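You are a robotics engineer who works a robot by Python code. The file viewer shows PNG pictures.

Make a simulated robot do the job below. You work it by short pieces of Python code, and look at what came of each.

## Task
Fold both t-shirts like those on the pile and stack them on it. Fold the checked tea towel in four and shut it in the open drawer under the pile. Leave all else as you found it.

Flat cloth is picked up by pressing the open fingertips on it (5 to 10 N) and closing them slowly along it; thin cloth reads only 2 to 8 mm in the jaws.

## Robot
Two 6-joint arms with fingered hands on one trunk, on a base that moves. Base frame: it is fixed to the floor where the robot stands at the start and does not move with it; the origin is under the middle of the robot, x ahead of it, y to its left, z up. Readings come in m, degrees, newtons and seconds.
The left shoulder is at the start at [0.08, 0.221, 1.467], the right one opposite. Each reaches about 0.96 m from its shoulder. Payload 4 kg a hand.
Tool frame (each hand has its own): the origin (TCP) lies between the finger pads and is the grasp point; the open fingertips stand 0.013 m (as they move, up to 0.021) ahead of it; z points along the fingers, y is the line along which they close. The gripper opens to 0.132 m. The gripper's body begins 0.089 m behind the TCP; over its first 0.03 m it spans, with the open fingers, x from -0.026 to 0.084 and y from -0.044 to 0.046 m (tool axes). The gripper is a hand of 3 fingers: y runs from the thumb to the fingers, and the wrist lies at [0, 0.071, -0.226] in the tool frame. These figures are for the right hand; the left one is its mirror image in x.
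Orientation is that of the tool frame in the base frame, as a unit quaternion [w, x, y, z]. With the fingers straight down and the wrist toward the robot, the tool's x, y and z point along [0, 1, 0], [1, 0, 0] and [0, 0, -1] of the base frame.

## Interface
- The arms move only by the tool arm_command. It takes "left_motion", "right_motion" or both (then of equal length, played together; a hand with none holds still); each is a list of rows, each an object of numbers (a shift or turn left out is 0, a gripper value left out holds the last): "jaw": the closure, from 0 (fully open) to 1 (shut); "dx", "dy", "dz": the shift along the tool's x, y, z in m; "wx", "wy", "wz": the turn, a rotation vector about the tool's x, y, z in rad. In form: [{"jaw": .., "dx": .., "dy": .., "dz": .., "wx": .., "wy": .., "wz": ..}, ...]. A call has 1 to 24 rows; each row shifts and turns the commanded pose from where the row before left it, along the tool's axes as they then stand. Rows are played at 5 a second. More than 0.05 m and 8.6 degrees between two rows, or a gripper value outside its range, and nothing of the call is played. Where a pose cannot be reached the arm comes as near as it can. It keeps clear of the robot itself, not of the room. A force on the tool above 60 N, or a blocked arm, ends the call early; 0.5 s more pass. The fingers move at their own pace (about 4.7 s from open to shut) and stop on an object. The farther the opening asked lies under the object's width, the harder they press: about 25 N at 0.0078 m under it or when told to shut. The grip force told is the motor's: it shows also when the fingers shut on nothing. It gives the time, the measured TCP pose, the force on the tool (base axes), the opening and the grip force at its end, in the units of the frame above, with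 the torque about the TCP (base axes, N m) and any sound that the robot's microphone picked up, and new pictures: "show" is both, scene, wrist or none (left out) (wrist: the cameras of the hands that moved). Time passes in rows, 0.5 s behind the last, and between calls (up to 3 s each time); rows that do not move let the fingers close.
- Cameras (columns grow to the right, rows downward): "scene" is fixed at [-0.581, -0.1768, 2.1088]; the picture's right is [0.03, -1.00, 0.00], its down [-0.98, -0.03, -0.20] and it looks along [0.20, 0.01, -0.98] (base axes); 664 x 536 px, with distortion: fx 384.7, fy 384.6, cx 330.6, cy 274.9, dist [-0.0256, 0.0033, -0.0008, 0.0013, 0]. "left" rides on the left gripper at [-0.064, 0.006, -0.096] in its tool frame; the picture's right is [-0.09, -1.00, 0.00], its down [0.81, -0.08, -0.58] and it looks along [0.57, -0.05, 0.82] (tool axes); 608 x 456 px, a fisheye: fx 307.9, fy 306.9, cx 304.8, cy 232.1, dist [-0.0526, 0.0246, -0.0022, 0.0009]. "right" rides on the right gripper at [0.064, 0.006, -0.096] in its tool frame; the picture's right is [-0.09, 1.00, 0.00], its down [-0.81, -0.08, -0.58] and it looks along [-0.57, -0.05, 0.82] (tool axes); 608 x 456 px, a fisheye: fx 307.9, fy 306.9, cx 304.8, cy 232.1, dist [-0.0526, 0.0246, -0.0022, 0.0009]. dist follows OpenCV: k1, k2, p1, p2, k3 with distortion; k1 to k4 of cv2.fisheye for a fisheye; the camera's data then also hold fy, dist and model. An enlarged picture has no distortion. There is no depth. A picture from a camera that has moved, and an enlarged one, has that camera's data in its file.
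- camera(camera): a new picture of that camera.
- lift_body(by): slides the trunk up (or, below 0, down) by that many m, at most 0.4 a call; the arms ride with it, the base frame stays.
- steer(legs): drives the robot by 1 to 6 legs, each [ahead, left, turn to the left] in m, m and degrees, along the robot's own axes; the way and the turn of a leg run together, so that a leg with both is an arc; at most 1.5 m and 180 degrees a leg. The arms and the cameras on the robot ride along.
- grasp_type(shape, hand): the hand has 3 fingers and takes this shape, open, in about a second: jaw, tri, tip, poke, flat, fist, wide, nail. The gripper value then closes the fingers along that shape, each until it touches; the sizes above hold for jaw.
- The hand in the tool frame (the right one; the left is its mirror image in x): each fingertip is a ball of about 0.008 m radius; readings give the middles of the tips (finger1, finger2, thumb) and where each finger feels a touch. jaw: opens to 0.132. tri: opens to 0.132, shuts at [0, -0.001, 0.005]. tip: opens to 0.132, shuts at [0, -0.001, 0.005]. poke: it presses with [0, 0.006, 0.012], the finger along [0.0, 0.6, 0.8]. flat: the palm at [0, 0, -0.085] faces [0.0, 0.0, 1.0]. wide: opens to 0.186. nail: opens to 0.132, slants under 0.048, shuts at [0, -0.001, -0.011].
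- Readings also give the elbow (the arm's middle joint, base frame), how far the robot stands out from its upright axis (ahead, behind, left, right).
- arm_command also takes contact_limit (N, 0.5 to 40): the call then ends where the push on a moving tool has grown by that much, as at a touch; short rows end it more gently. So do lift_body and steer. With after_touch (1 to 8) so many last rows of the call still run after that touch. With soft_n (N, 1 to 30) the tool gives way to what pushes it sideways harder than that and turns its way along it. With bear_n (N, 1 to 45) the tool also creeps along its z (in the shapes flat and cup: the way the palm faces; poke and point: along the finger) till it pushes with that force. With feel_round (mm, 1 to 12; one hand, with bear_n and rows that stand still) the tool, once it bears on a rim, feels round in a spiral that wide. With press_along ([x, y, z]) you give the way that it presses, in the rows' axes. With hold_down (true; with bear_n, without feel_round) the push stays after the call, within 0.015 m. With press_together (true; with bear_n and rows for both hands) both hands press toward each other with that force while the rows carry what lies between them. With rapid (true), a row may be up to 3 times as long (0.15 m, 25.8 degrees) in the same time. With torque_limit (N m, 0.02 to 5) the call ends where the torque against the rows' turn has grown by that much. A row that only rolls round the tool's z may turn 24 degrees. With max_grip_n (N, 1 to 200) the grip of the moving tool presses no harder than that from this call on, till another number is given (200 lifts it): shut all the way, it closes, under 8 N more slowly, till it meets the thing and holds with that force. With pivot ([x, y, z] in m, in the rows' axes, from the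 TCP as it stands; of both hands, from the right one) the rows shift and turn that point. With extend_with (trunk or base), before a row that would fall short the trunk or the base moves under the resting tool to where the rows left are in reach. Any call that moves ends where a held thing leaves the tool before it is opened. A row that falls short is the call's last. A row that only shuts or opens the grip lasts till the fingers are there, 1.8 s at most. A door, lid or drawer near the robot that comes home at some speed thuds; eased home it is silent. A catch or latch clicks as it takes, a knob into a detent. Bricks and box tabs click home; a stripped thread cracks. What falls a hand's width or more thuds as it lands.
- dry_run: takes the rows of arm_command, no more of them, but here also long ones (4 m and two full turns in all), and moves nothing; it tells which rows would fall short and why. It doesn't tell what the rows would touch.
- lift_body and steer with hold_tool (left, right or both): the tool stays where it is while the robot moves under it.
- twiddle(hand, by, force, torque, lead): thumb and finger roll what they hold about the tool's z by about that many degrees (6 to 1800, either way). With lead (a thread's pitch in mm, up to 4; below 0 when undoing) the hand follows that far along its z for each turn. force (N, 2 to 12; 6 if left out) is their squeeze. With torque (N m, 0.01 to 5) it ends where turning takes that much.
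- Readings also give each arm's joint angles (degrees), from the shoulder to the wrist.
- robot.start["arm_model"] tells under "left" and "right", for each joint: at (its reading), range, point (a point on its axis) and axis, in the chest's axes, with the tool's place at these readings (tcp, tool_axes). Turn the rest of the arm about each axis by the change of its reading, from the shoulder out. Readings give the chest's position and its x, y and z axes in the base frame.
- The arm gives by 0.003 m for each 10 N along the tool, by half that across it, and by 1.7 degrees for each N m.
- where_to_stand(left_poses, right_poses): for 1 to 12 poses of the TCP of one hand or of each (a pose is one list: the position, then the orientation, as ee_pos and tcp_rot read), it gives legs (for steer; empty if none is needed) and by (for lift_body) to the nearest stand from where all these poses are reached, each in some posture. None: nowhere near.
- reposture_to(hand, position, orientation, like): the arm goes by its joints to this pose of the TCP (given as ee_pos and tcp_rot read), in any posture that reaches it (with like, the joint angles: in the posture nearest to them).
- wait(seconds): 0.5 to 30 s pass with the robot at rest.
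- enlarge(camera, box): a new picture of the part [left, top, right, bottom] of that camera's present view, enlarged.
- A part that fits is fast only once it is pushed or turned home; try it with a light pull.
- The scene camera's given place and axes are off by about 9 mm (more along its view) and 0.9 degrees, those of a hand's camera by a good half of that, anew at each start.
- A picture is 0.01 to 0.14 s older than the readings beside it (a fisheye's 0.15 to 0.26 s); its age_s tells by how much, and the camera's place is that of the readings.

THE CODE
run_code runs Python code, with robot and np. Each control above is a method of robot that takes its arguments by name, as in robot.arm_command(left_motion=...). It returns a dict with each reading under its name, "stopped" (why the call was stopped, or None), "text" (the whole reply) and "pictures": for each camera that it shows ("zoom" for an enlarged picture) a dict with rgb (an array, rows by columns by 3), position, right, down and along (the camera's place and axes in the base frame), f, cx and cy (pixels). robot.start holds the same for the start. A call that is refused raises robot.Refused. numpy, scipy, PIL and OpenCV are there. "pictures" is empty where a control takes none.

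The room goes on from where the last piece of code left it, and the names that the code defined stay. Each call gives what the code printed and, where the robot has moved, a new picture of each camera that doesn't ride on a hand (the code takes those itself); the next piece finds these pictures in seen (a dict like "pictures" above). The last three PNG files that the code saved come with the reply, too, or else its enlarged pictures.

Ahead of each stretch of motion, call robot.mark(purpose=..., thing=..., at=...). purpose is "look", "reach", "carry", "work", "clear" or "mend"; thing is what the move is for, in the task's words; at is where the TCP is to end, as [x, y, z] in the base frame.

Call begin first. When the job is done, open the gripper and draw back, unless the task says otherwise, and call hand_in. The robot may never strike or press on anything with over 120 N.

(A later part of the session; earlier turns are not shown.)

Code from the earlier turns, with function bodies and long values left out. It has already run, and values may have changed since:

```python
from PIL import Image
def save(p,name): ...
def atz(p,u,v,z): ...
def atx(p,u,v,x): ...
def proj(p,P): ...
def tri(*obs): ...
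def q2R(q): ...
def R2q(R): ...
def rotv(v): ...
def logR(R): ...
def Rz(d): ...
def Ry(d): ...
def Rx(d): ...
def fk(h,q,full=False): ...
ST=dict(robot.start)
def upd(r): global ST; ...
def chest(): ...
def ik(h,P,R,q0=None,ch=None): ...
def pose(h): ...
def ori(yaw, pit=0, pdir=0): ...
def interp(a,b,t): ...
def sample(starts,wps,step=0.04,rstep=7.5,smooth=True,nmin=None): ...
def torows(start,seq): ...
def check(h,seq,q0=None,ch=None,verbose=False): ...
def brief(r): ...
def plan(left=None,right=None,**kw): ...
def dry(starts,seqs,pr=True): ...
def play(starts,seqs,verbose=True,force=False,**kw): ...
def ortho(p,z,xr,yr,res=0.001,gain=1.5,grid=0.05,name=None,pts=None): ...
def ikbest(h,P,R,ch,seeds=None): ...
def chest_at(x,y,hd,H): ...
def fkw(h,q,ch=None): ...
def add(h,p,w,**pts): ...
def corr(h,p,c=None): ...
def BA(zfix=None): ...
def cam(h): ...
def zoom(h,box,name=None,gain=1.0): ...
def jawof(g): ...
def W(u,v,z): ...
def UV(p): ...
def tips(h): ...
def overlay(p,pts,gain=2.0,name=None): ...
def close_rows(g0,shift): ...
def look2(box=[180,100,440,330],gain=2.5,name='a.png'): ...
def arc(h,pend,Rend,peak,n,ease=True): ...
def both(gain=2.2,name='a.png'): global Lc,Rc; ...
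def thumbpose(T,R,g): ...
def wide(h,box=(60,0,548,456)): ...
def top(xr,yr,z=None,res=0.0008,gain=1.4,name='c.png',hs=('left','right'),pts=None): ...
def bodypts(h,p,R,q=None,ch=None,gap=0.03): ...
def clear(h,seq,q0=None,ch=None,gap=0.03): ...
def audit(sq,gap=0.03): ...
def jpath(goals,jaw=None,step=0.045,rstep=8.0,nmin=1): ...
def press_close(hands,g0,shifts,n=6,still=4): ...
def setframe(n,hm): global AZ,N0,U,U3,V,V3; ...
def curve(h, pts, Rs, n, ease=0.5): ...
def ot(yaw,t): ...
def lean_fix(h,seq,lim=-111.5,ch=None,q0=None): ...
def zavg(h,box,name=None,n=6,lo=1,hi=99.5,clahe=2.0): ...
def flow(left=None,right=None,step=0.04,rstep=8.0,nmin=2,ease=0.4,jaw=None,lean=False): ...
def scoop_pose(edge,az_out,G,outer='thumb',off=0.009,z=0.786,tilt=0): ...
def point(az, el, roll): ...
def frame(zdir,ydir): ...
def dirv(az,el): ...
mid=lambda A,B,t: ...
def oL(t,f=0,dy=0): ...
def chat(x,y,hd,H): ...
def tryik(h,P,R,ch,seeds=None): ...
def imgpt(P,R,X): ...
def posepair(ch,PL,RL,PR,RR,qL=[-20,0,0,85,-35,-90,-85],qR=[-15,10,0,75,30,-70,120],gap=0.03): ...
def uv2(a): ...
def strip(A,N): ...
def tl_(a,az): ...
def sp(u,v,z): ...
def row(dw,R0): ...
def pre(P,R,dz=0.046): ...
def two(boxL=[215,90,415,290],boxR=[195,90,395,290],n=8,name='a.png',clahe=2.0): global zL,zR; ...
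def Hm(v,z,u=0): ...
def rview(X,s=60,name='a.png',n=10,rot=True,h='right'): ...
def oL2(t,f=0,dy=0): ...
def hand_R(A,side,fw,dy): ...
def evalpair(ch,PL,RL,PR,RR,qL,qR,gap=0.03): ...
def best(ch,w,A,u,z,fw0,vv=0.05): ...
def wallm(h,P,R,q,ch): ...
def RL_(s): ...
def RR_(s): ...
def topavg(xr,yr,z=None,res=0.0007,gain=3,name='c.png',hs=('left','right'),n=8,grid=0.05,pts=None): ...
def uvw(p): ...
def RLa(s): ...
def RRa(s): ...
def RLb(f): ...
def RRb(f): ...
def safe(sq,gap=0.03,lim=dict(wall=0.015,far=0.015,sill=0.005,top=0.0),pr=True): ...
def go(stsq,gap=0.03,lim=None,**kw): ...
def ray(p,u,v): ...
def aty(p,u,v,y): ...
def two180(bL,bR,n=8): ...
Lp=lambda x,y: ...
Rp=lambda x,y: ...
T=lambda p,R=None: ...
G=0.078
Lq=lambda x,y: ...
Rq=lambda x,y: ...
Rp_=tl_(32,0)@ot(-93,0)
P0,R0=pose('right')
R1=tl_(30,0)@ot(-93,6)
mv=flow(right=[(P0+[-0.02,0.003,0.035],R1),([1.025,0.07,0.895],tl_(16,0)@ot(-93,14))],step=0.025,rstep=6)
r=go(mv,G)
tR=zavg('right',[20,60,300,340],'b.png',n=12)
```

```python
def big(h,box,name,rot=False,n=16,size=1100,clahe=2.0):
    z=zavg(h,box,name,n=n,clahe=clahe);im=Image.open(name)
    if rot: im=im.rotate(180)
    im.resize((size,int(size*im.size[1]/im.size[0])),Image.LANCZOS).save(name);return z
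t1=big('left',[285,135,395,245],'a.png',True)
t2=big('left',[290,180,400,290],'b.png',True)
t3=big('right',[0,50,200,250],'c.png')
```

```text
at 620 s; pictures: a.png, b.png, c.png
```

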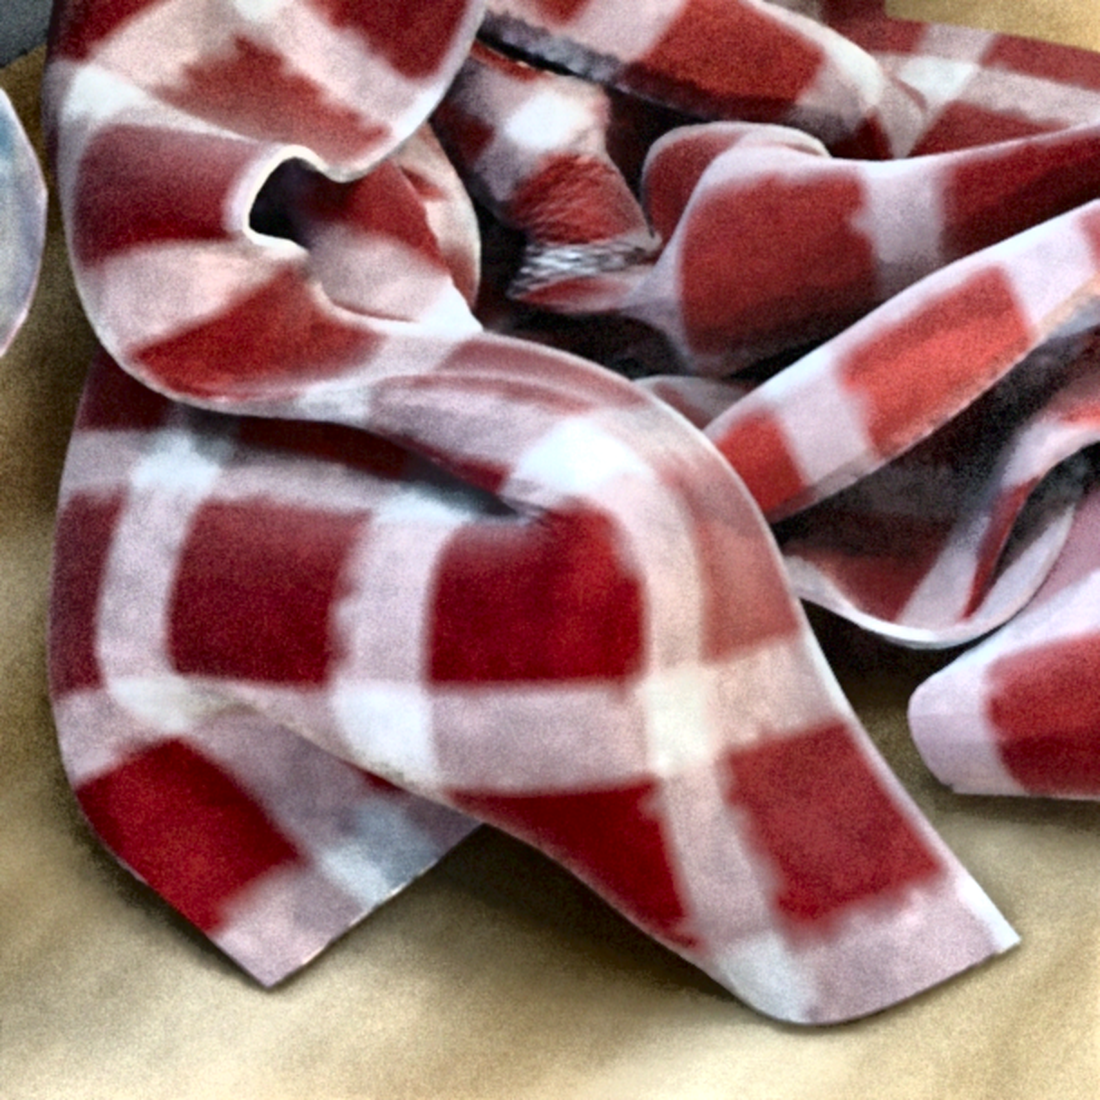

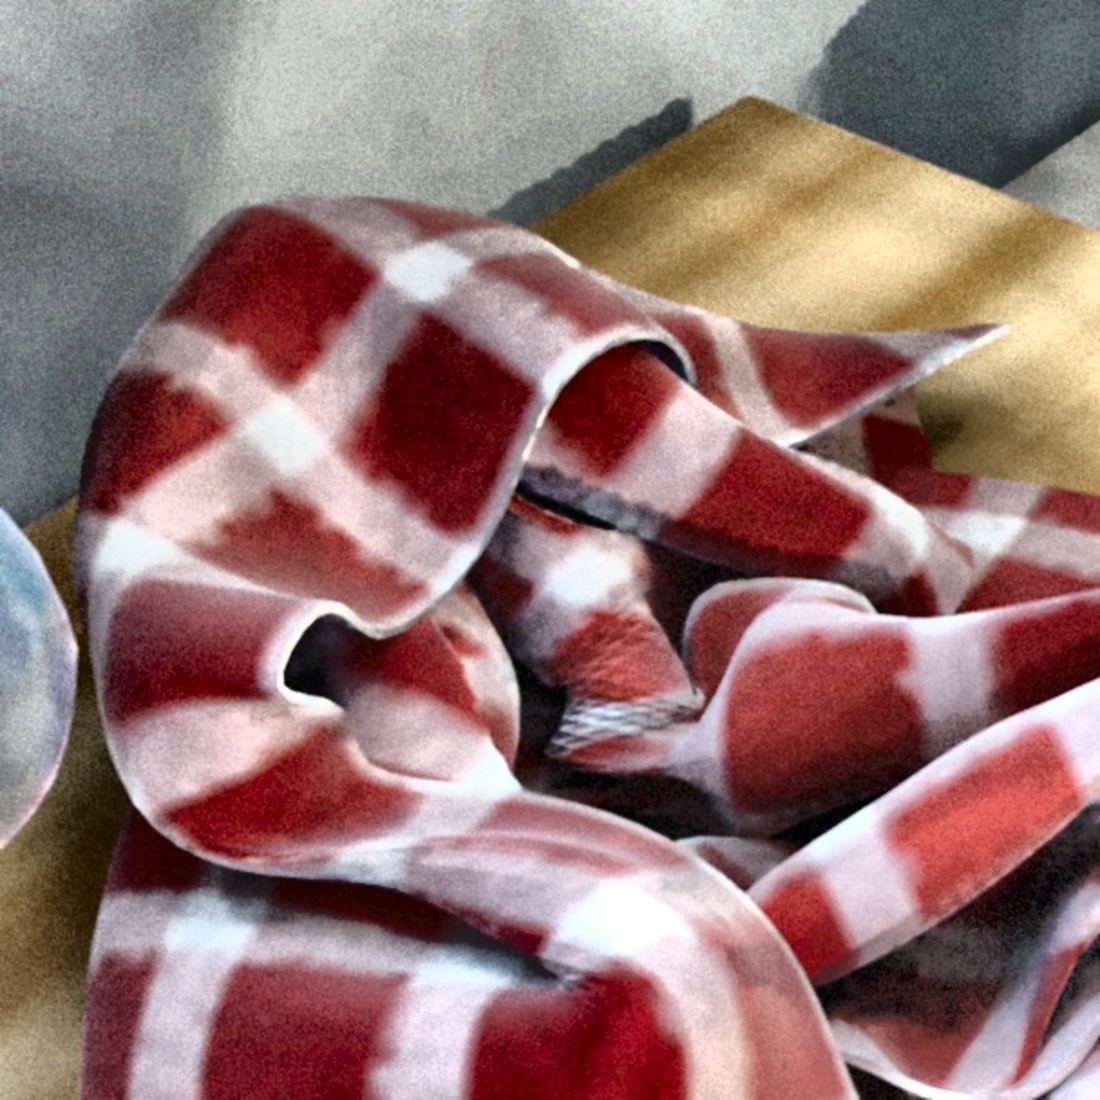

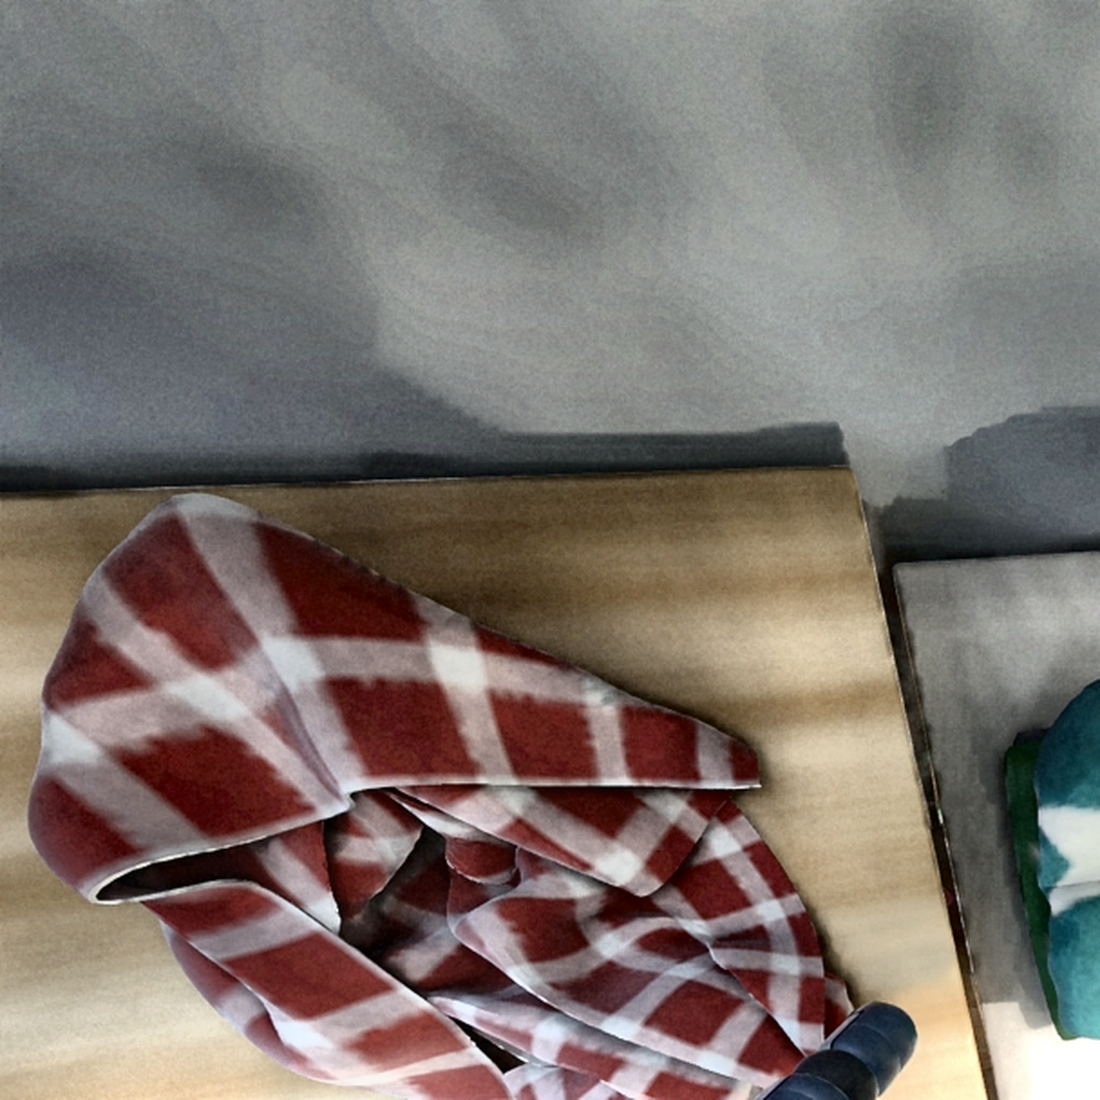

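```python
t4=big('right',[40,170,190,320],'a.png')
Lt=lambda x,y:(t1,607-x*608/1100,607-y*608/1100)
Rt_=lambda x,y:(tR,x*0.608,y*0.608)
for n_,l,r_ in [('A',(1018,940),(385,717)),('s1 edge',(828,690),(335,642)),('s1 cross',(690,720),(222,672)),('s2 cross',(580,460),(125,617))]:
    X,e=tri(Lt(*l),Rt_(*r_));print(n_,X.round(3),e)
L2=lambda x,y:(t2,607-x*608/1100,607-y*608/1100)
R3=lambda x,y:(t3,x*608/1100,y*608/1100)
for n_,l,r_ in [('B',(1008,325),(760,787)),('c7',(428,272),(290,660)),('c6',(280,440),(205,700)),('loop',(285,690),(92,897))]:
    X,e=tri(L2(*l),R3(*r_));print(n_,X.round(3),e)
```

```text
A [1.009 0.299 0.763] [0.0015, 0.0015]
s1 edge [1.042 0.289 0.774] [0.0016, 0.0016]
s1 cross [1.043 0.311 0.789] [0.0004, 0.0004]
s2 cross [1.065 0.302 0.81 ] [0.0012, 0.0012]
B [1.115 0.145 0.782] [0.0011, 0.0011]
c7 [1.153 0.231 0.825] [0.0014, 0.0014]
c6 [1.152 0.262 0.816] [0.0012, 0.0012]
loop [1.109 0.305 0.825] [0.0022, 0.0022]
at 620 s; pictures: a.png
```

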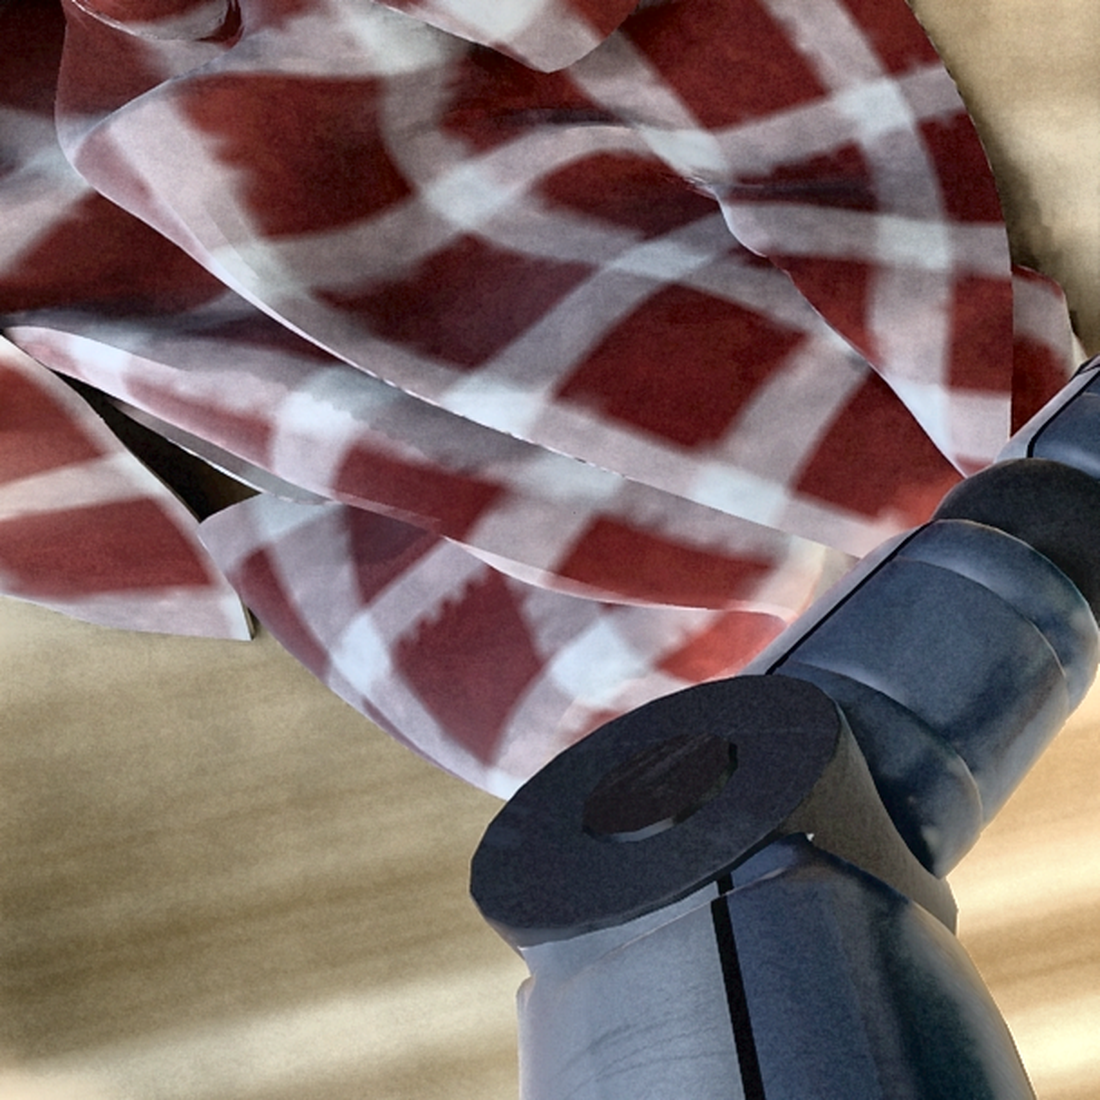

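```python
A_c=np.array([1.009,0.299]);b=np.array(uv2(18))[:2]
Pg=np.r_[A_c+b*0.009,0.812]
robot.mark(purpose='reach',thing='corner of the tea towel',at=[float(Pg[0]),float(Pg[1]),0.775])
mv=flow(left=[(np.r_[A_c+[-0.005,0.015],0.875],ori(-160,6,-50)),(Pg,ot(-162,-4))],step=0.025,rstep=6,jaw={'left':0.03})
print(check('left',mv[1]['left']))
r=go(mv,0.03);print(tips('left'))
z=big('left',[200,100,420,320],'a.png',True,n=6,size=900)
for t in tips('left'): print(proj(z,[[t[0],t[1],0.77]]).round())
```

```text
(0.0, np.float64(6.4), array([ -39.,   32.,    0.,   54.,  -41.,  -68., -109.]), array([ -39.,   14.,    0.,   54.,  -41.,  -88., -118.]), array([ -33.,   32.,    0.,  106.,  -31.,  -68., -109.]))
left 10 {'wall': 0.237, 'far': 0.148, 'sill': 0.135, 'top': 0.079, 'ik': 0.0} [ -39.   32.    0.   54.  -41.  -68. -109.]
between 0.092
t=622.9 stopped=None
 left p=[1.0176, 0.3011, 0.8121] F=[-0.6, 0.1, 0.7] gap=0.0307 gf=0.0 q=[-39.4, 31.9, 0.0, 55.1, -41.0, -68.3, -109.3]
 right p=[1.0254, 0.0691, 0.8951] F=[-0.7, -1.0, -0.1] gap=0.0772 gf=0.0 q=[16.0, 19.8, 0.0, 89.3, 30.9, -100.1, 77.7]
[[0.9922 0.3058 0.8058]
 [1.0002 0.2825 0.8054]
 [1.0403 0.3091 0.8091]]
[[168. 153.]]
[[170. 272.]]
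[[406. 227.]]
at 623 s; pictures: scene, a.png
```

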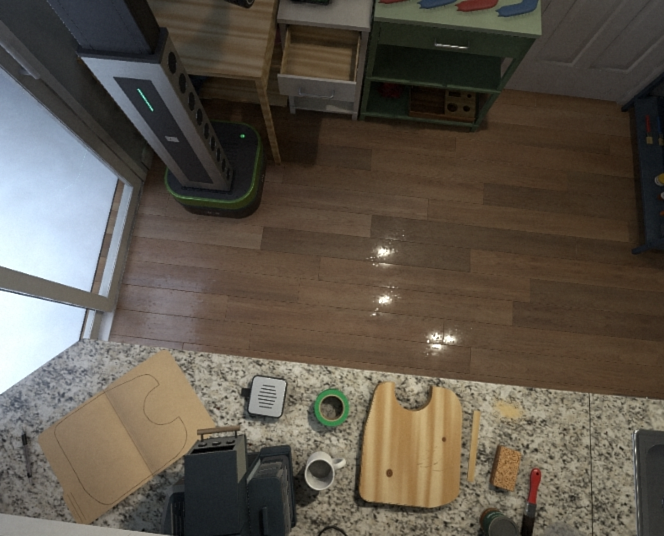

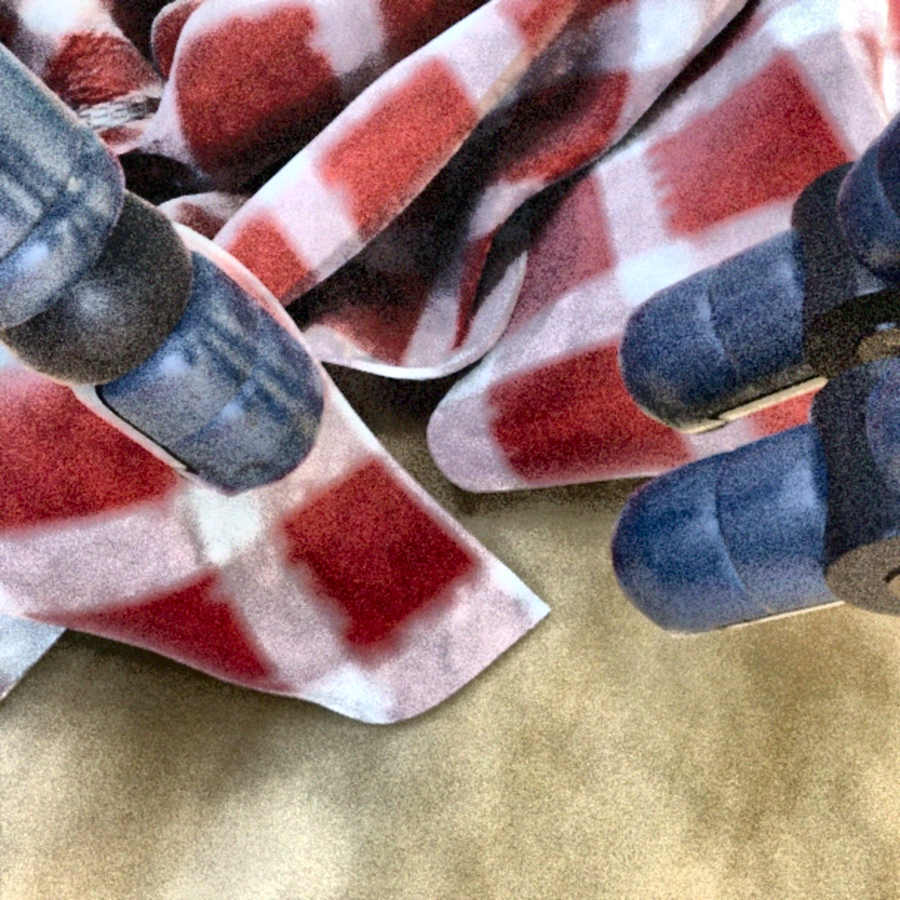

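```python
Z=lambda x,y,zz,p=z,S=900:atz(p,607-x*608/S,607-y*608/S,zz).round(4)
print('A',Z(550,610,0.763),'bend',Z(385,722,0.764),Z(385,722,0.77),'cross',Z(225,525,0.789),'edge',Z(385,445,0.774))
for uv in [(430,440),(470,490),(600,480),(680,465)]: print(uv,Z(*uv,0.766),Z(*uv,0.772))
```

```text
A [1.0076 0.3001 0.763 ] bend [1.0215 0.3224 0.764 ] [1.0199 0.3238 0.77  ] cross [1.0429 0.3147 0.789 ] edge [1.0358 0.2904 0.774 ]
(430, 440) [1.0331 0.2833 0.766 ] [1.031  0.2864 0.772 ]
(470, 490) [1.0242 0.2887 0.766 ] [1.0225 0.2916 0.772 ]
(600, 480) [1.0076 0.2804 0.766 ] [1.0066 0.2836 0.772 ]
(680, 465) [0.9979 0.274  0.766 ] [0.9973 0.2775 0.772 ]
at 623 s; pictures: none, as the robot has not moved
```

```python
Rg=ot(-172,-4)
mv=flow(left=[([1.018,0.309,0.795],Rg),([1.018,0.3095,0.781],Rg)],step=0.011,rstep=5)
r=go(mv,0.03)
r=upd(robot.arm_command(left_motion=[{}]*6,bear_n=7));brief(r);print(tips('left'))
z=big('left',[200,100,420,320],'a.png',True,n=4,size=800)
```

```text
left 5 {'wall': 0.302, 'far': 0.145, 'sill': 0.144, 'top': 0.048, 'ik': 0.0} [ -38.   30.    0.   53.  -39.  -58. -116.]
between 0.096
t=624.4 stopped=None
 left p=[1.0178, 0.3097, 0.7805] F=[-0.8, 0.2, 0.2] gap=0.0307 gf=0.1 q=[-37.8, 29.1, 0.0, 54.4, -38.7, -57.8, -116.6]
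 right p=[1.0254, 0.0691, 0.8953] F=[-0.7, -1.0, 0.1] gap=0.0772 gf=0.2 q=[16.0, 19.8, 0.0, 89.3, 31.0, -100.2, 77.7]
t=626.1 stopped=None
 left p=[1.0187, 0.3097, 0.7762] F=[-1.6, 1.6, 6.6] gap=0.0304 gf=0.1 q=[-37.7, 29.7, 0.0, 52.7, -39.0, -56.9, -116.0]
 right p=[1.0252, 0.0693, 0.8955] F=[-0.5, -1.1, -0.6] gap=0.0772 gf=0.0 q=[16.0, 19.9, 0.0, 89.1, 30.9, -100.1, 77.7]
[[0.9945 0.3187 0.7698]
 [0.9983 0.2944 0.7695]
 [1.0424 0.3136 0.7733]]
at 626 s; pictures: scene, a.png
```

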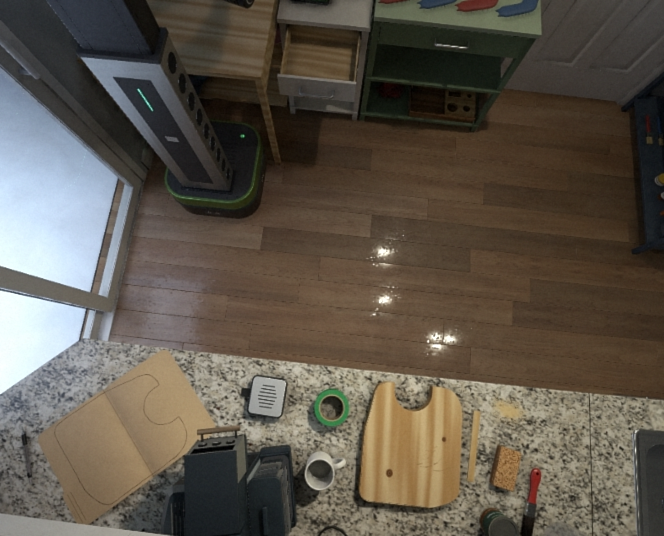

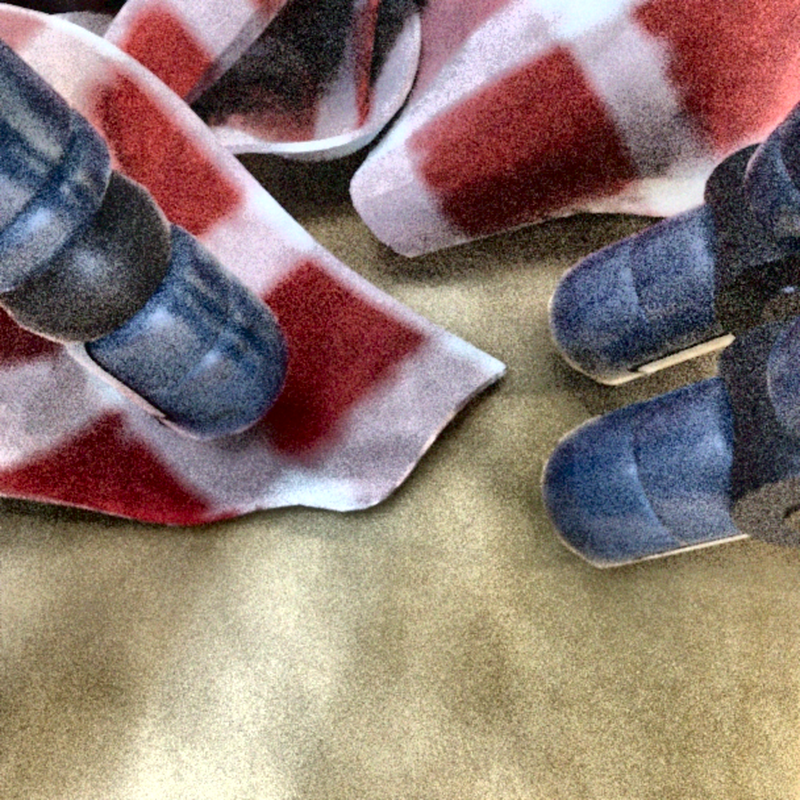

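```python
r=press_close(['left'],0.03,{'left':-0.010},n=7,still=1);print(r['left_fingertips'])
z=big('left',[200,100,420,320],'a.png',True,n=4,size=800)
```

```text
t=627.9 stopped=stopped in row 7 (left hand): the held thing left the tool; the commanded pose is now the measured one
 left p=[1.0249, 0.3105, 0.775] F=[0.1, -0.5, 4.3] gap=0.0 gf=0.1 q=[-37.3, 30.4, 0.0, 51.1, -39.5, -55.9, -115.5]
 right p=[1.0251, 0.0694, 0.8957] F=[-1.1, -0.7, -0.6] gap=0.0772 gf=0.2 q=[16.0, 19.8, 0.0, 89.3, 31.0, -100.2, 77.7]
[[-0.0115, 0.0049, 0.0043], [0.0122, 0.0054, 0.0043], [0.0, -0.0084, 0.0044]]
at 628 s; pictures: scene, a.png
```

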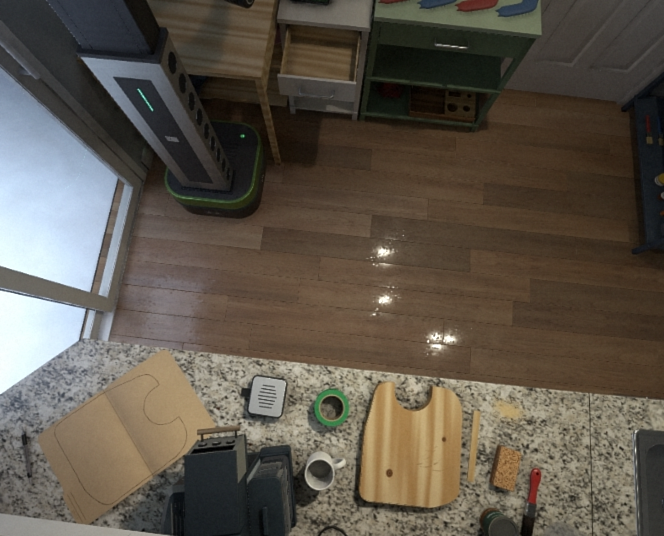

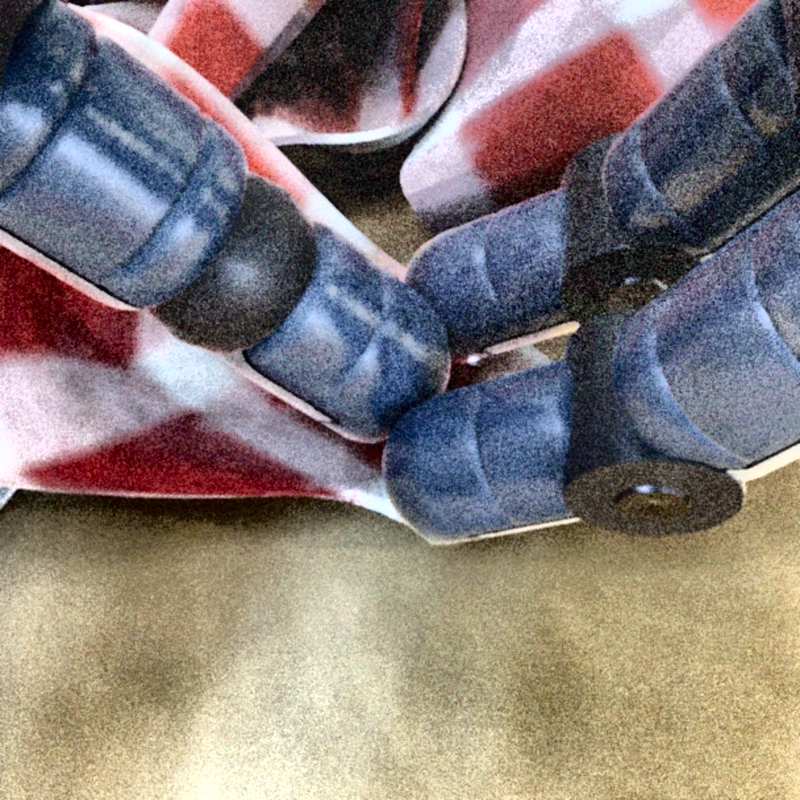

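```python
robot.mark(purpose='mend',thing='corner of the tea towel',at=[1.03,0.309,0.775])
Rg=ot(-172,0)
st_,sq_=plan(left=[([1.026,0.3105,0.790],Rg),([1.028,0.3105,0.803],Rg)],step=0.007)
for i,x in enumerate(sq_['left']): x[2]=jawof(0.034) if i>=1 else None
sq_['left']+=[sq_['left'][-1]]*3
r=go((st_,sq_),0.03)
z=big('left',[200,100,420,320],'a.png',True,n=6,size=900)
t3=big('right',[40,150,200,310],'b.png',n=6,size=900)
```

```text
left 8 {'wall': 0.306, 'far': 0.132, 'sill': 0.124, 'top': 0.049, 'ik': 0.0} [ -36.   32.    0.   54.  -33.  -61. -122.]
between 0.109
t=629.6 stopped=None
 left p=[1.0273, 0.3109, 0.8012] F=[-0.3, 0.1, 0.0] gap=0.0341 gf=0.0 q=[-36.0, 31.9, 0.0, 54.2, -33.2, -61.2, -122.4]
 right p=[1.0254, 0.0692, 0.8953] F=[-1.2, -0.9, -0.7] gap=0.0772 gf=0.0 q=[16.0, 19.8, 0.0, 89.3, 31.0, -100.2, 77.7]
at 630 s; pictures: scene, a.png, b.png
```

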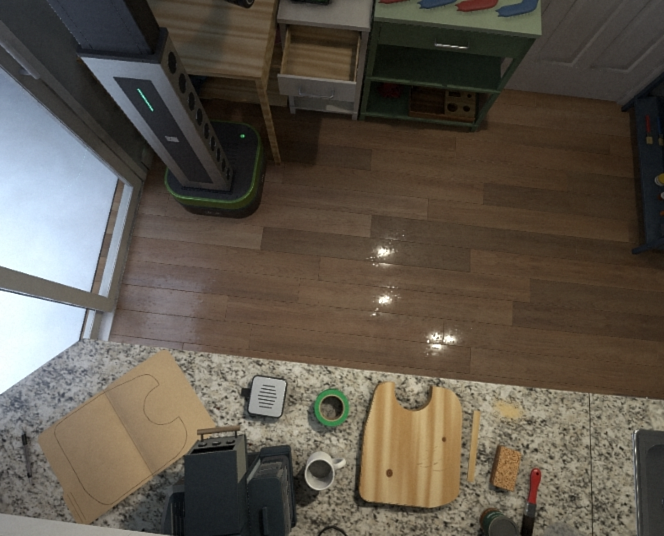

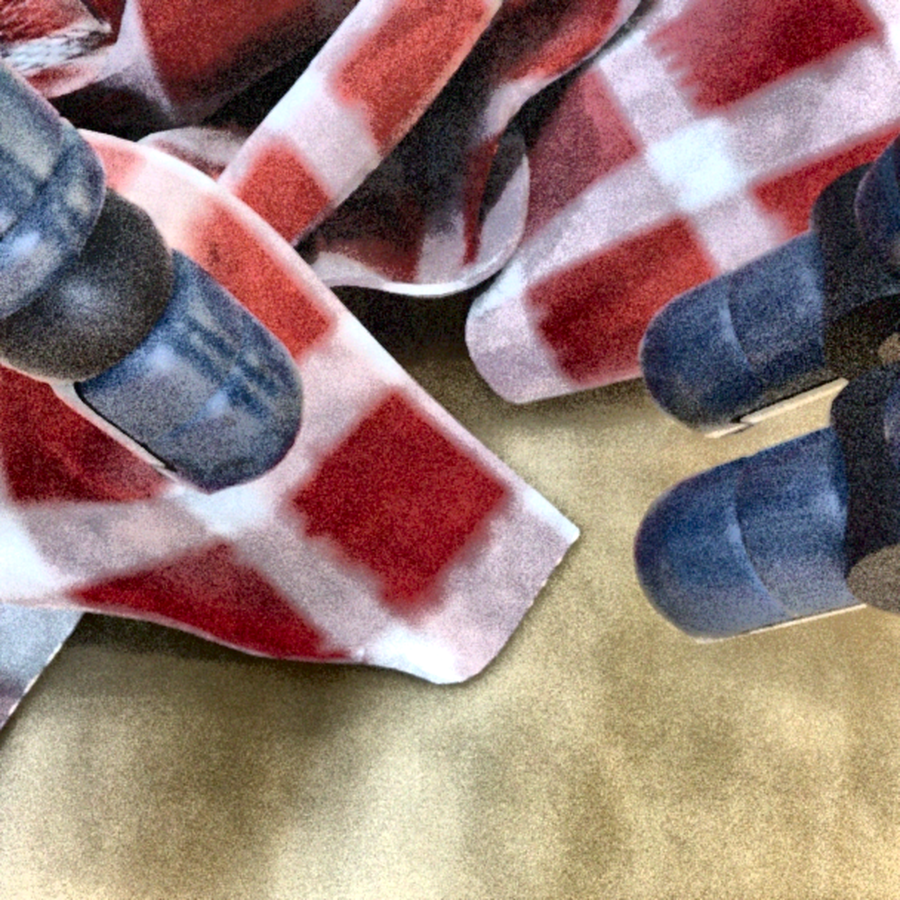

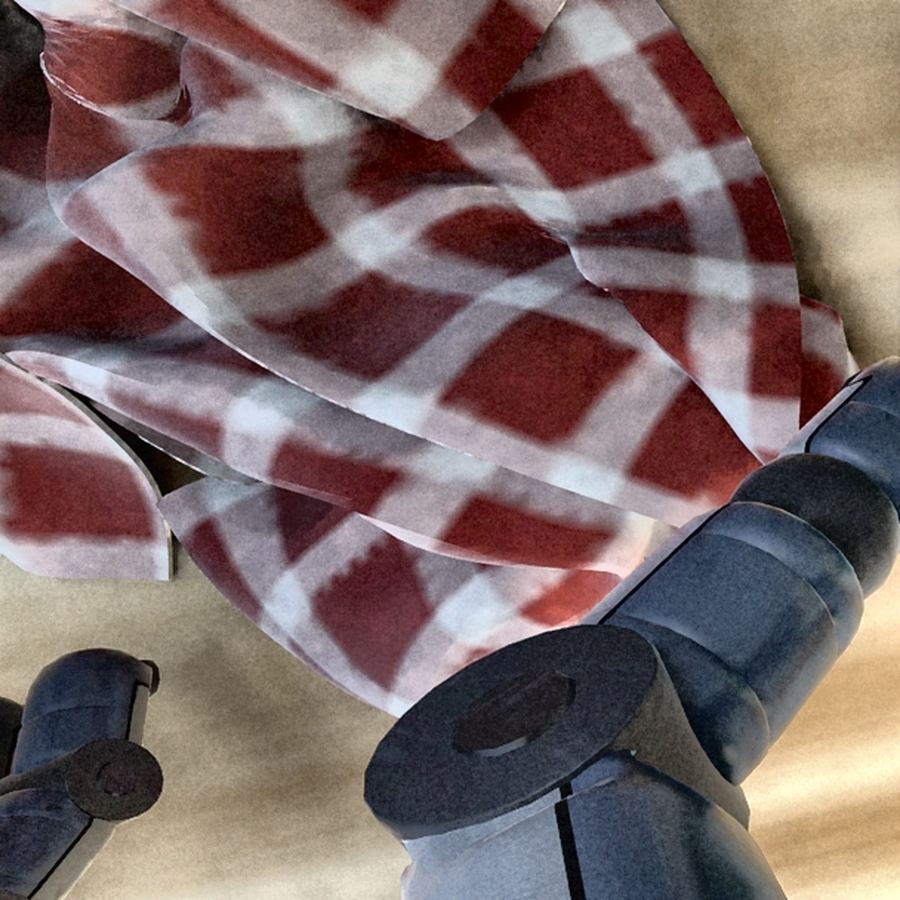

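```python
print('A',Z(580,535,0.763,z),'bend',Z(455,683,0.765,z),'cell',Z(400,500,0.774,z),'lobe',Z(510,400,0.768,z))
t0=np.array(ST['left_ft_torque']);f0=np.array(ST['left_force'])
A_c=Z(580,535,0.763,z)[:2];Bd=Z(455,683,0.765,z)[:2]
Fm=(A_c+Bd)/2+np.array(uv2(8))[:2]*0.006+[0,-0.001]
Pg=Fm+np.array(uv2(8))[:2]*0.0255;print(Fm,Pg)
Rg=ot(-172,-1.5)
mv=flow(left=[(np.r_[Pg,0.797],Rg),(np.r_[Pg,0.781],Rg)],step=0.009,rstep=5)
r=go(mv,0.034)
r=upd(robot.arm_command(left_motion=[{}]*6,bear_n=8));brief(r);print(tips('left'),r.get('left_touch'))
def share(h,t0,f0):
    P,R=pose(h);dt=R.T@(np.array(ST[h+'_ft_torque'])-t0);df=R.T@(np.array(ST[h+'_force'])-f0)
    print(h,'force tool',df.round(1),'torque tool',dt.round(3),'centre of pressure y',round(float((dt[0]+0.012*df[1])/df[2]),4))
share('left',t0,f0)
z=big('left',[200,100,420,320],'a.png',True,n=4,size=800)
```

```text
A [1.0121 0.3042 0.763 ] bend [1.0232 0.3277 0.765 ] cell [1.0344 0.3102 0.774 ] lobe [1.025 0.289 0.768]
[1.0236 0.3158] [1.0488 0.3193]
left 6 {'wall': 0.306, 'far': 0.112, 'sill': 0.109, 'top': 0.051, 'ik': 0.0} [ -34.   35.    0.   44.  -36.  -54. -119.]
between 0.113
t=631.4 stopped=None
 left p=[1.0479, 0.3188, 0.7807] F=[-0.5, 0.0, 0.5] gap=0.0341 gf=0.0 q=[-34.4, 34.8, 0.0, 45.5, -35.7, -54.6, -119.3]
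 right p=[1.0253, 0.0692, 0.8954] F=[-0.9, -1.4, -0.5] gap=0.0772 gf=0.1 q=[16.0, 19.8, 0.0, 89.3, 31.0, -100.2, 77.7]
t=632.8 stopped=None
 left p=[1.0489, 0.3182, 0.7768] F=[-1.0, 0.9, 7.9] gap=0.0335 gf=0.2 q=[-34.3, 35.4, 0.0, 43.6, -36.4, -53.4, -118.2]
 right p=[1.025, 0.0693, 0.8955] F=[-1.3, -1.2, -0.3] gap=0.0772 gf=0.0 q=[16.0, 19.9, 0.0, 89.1, 30.9, -100.1, 77.7]
[[1.0225 0.3264 0.7708]
 [1.025  0.3031 0.7709]
 [1.0738 0.3217 0.7744]] None
left force tool [-0.9  0.4 -7.9] torque tool [ 0.161  0.001 -0.05 ] centre of pressure y -0.021
at 633 s; pictures: scene, a.png
```

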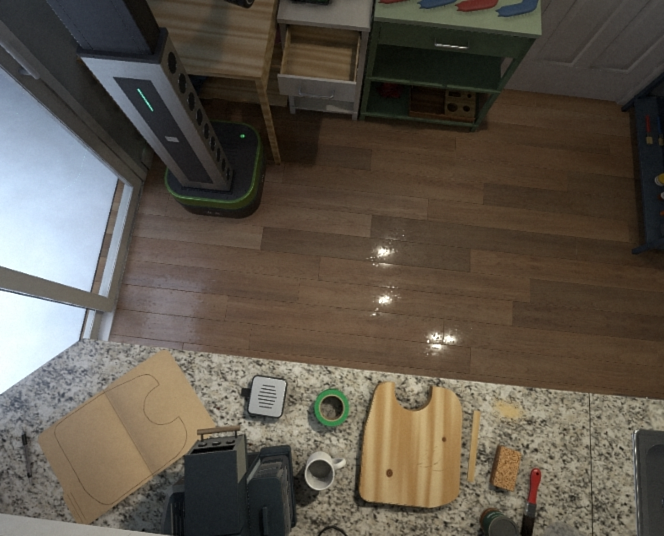

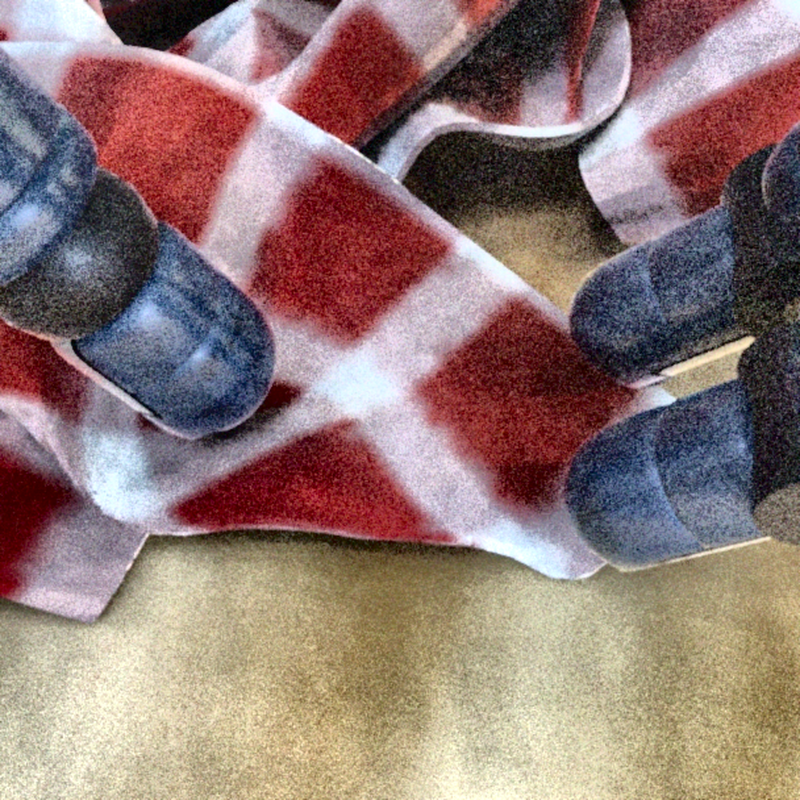

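```python
P0,R0=pose('left');w_=logR(R0.T@(tl_(-1.6,-172)@R0));print(w_)
rows=[dict(wx=float(w_[0]),wy=float(w_[1]),wz=float(w_[2])),{},{}]+close_rows(0.034,-0.010)
r=upd(robot.arm_command(left_motion=rows,bear_n=8));brief(r);print(r['left_fingertips'])
z=big('left',[200,100,420,320],'a.png',True,n=4,size=800)
```

```text
[ 0.0279 -0.0001  0.0001]
t=636.0 stopped=None
 left p=[1.0585, 0.319, 0.7735] F=[-2.6, -0.3, 8.5] gap=0.009 gf=25.0 q=[-34.0, 37.0, 0.0, 39.9, -38.7, -51.0, -116.0]
 right p=[1.0249, 0.0693, 0.8957] F=[-0.9, -1.2, -0.1] gap=0.0772 gf=0.0 q=[16.0, 19.9, 0.0, 89.2, 30.9, -100.1, 77.7]
[[-0.0117, 0.0101, 0.0026], [0.0122, 0.0026, 0.0012], [-0.0001, -0.003, -0.0017]]
at 636 s; pictures: scene, a.png
```

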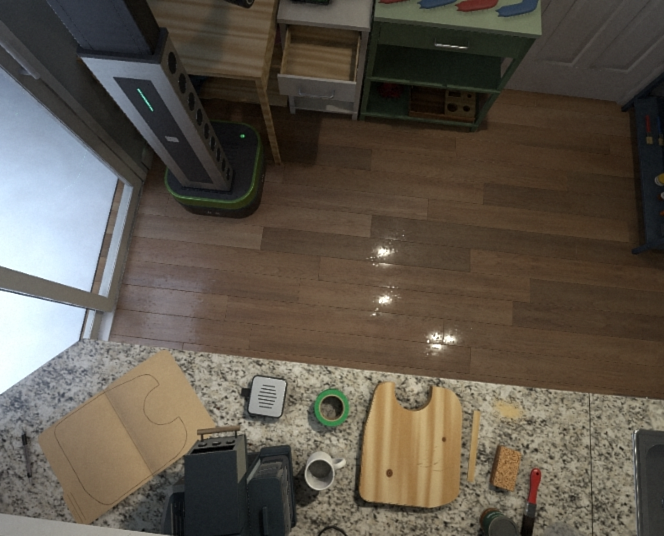

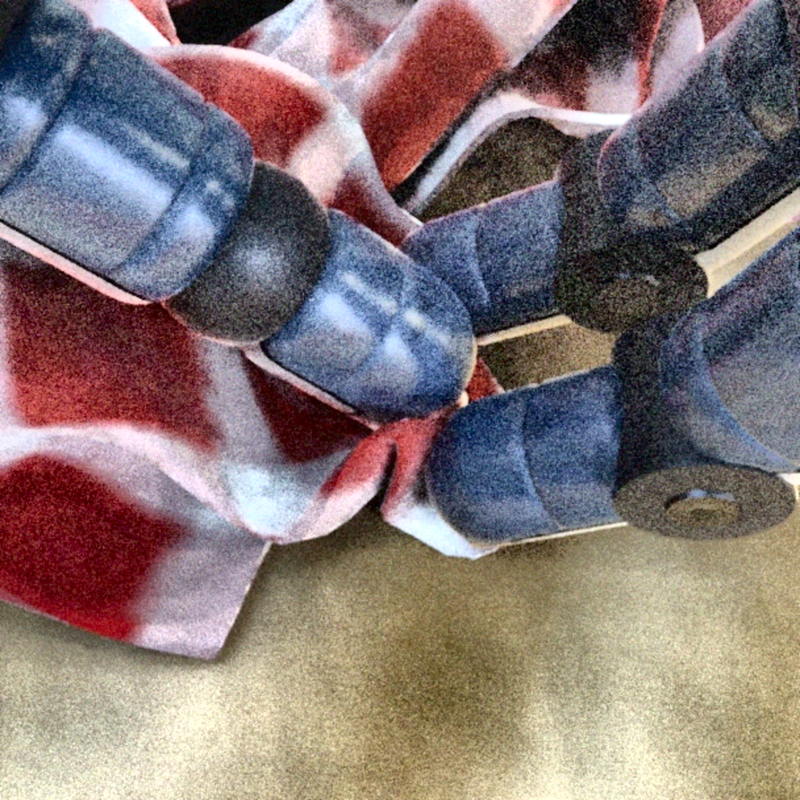

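```python
robot.mark(purpose='work',thing='tea towel',at=[0.92,0.55,1.2])
P0,R0=pose('left')
mv=flow(left=[(P0+[0,0.002,0.03],R0),([1.04,0.345,0.875],ori(-168,6,-30))],step=0.016,rstep=5)
r=go(mv,0.01);print(r['left_fingertips'])
two180([170,70,450,350],[0,60,280,340],n=4)
```

```text
left 8 {'wall': 0.277, 'far': 0.108, 'sill': 0.102, 'top': 0.054, 'ik': 0.0} [ -33.   26.    0.   75.  -32.  -69. -127.]
between 0.116
t=638.1 stopped=None
 left p=[1.0392, 0.3461, 0.8716] F=[-0.7, -0.2, 0.0] gap=0.0065 gf=25.1 q=[-33.1, 25.1, 0.0, 75.7, -32.3, -69.1, -126.4]
 right p=[1.0252, 0.0693, 0.8955] F=[-1.2, -0.8, -0.3] gap=0.0772 gf=0.0 q=[16.0, 19.8, 0.0, 89.3, 31.0, -100.2, 77.7]
[[-0.0121, 0.0101, 0.0036], [0.0128, 0.0021, 0.0006], [0.0004, -0.0021, -0.0004]]
at 638 s; pictures: scene, a.png
```

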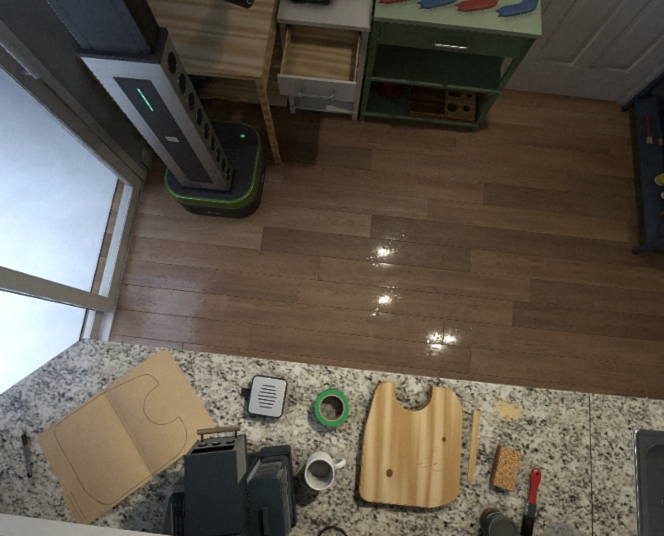

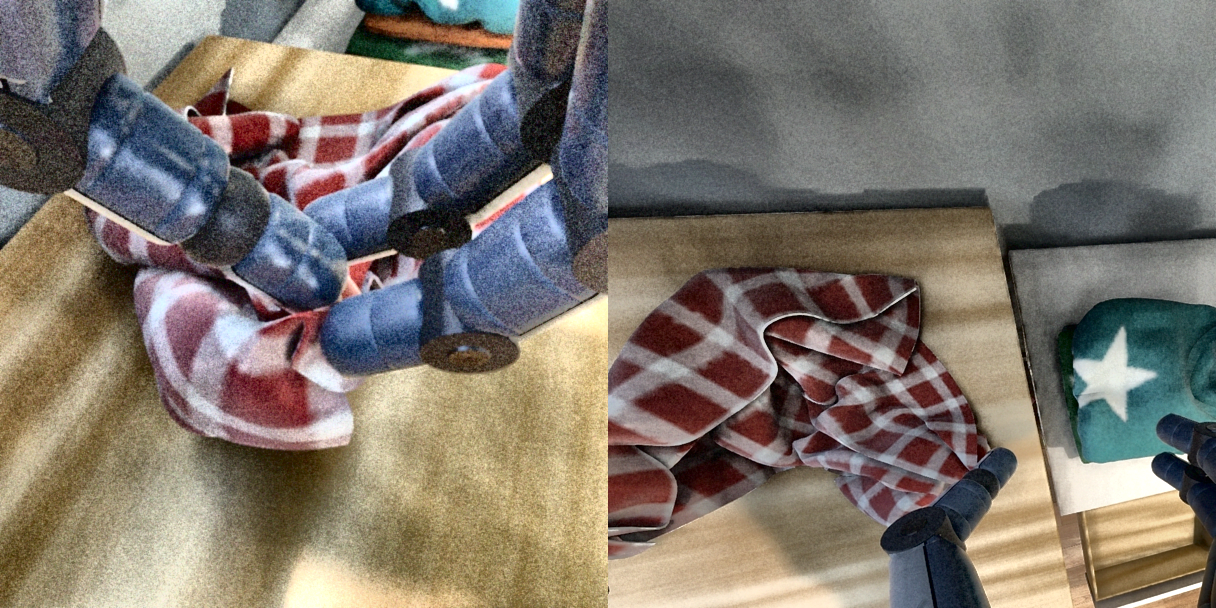

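```python
RL_=tl_(50,-10)@ori(-165);RR_=tl_(42,75)@ori(-150)
print(tryik('left',[0.93,0.55,1.22],RL_,chest()),tryik('right',[0.90,0.20,0.95],RR_,chest()))
mv=flow(left=[([1.0,0.44,1.02],tl_(22,-20)@ori(-166)),([0.93,0.55,1.22],RL_)],right=[([0.97,0.10,0.95],tl_(22,30)@ori(-120)),([0.90,0.18,0.96],RR_)],step=0.03,rstep=6,jaw={'right':0.06},lean=True)
print(check('left',mv[1]['left']));print(check('right',mv[1]['right']));print(safe(mv[1]))
```

```text
[] [[28, -1, 0, 109, 72, -84, 140]]
lean [ 3.  6.  8.  9. 11. 12. 14. 16. 17. 19. 20. 22. 24. 25. 27. 28. 30.]
lean [0. 0. 0. 0. 0. 0. 0. 0. 0. 0. 0. 0. 0. 0. 0. 0. 0.]
(0.0001, np.float64(7.2), array([-26., -20.,   0., 147., -81., -35., -89.]), array([ -33.,  -20.,    0.,   82.,  -81.,  -68., -126.]), array([-26.,  21.,   0., 147., -33., -35., -89.]))
(0.0, np.float64(5.3), array([ 30.,   1.,   0., 109.,  73., -87., 141.]), array([  17.,    1.,    0.,   90.,   34., -101.,   80.]), array([ 30.,  20.,   0., 109.,  73., -87., 141.]))
left 17 {'wall': 0.129, 'far': 0.137, 'sill': 0.115, 'top': 0.147, 'ik': 0.0} [-26. -20.   0. 147. -81. -35. -89.]
right 17 {'wall': 0.635, 'far': 0.131, 'sill': 0.081, 'top': 0.162, 'ik': 0.0} [ 30.   1.   0. 109.  73. -87. 141.]
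between 0.178
True
at 638 s; pictures: none, as the robot has not moved
```

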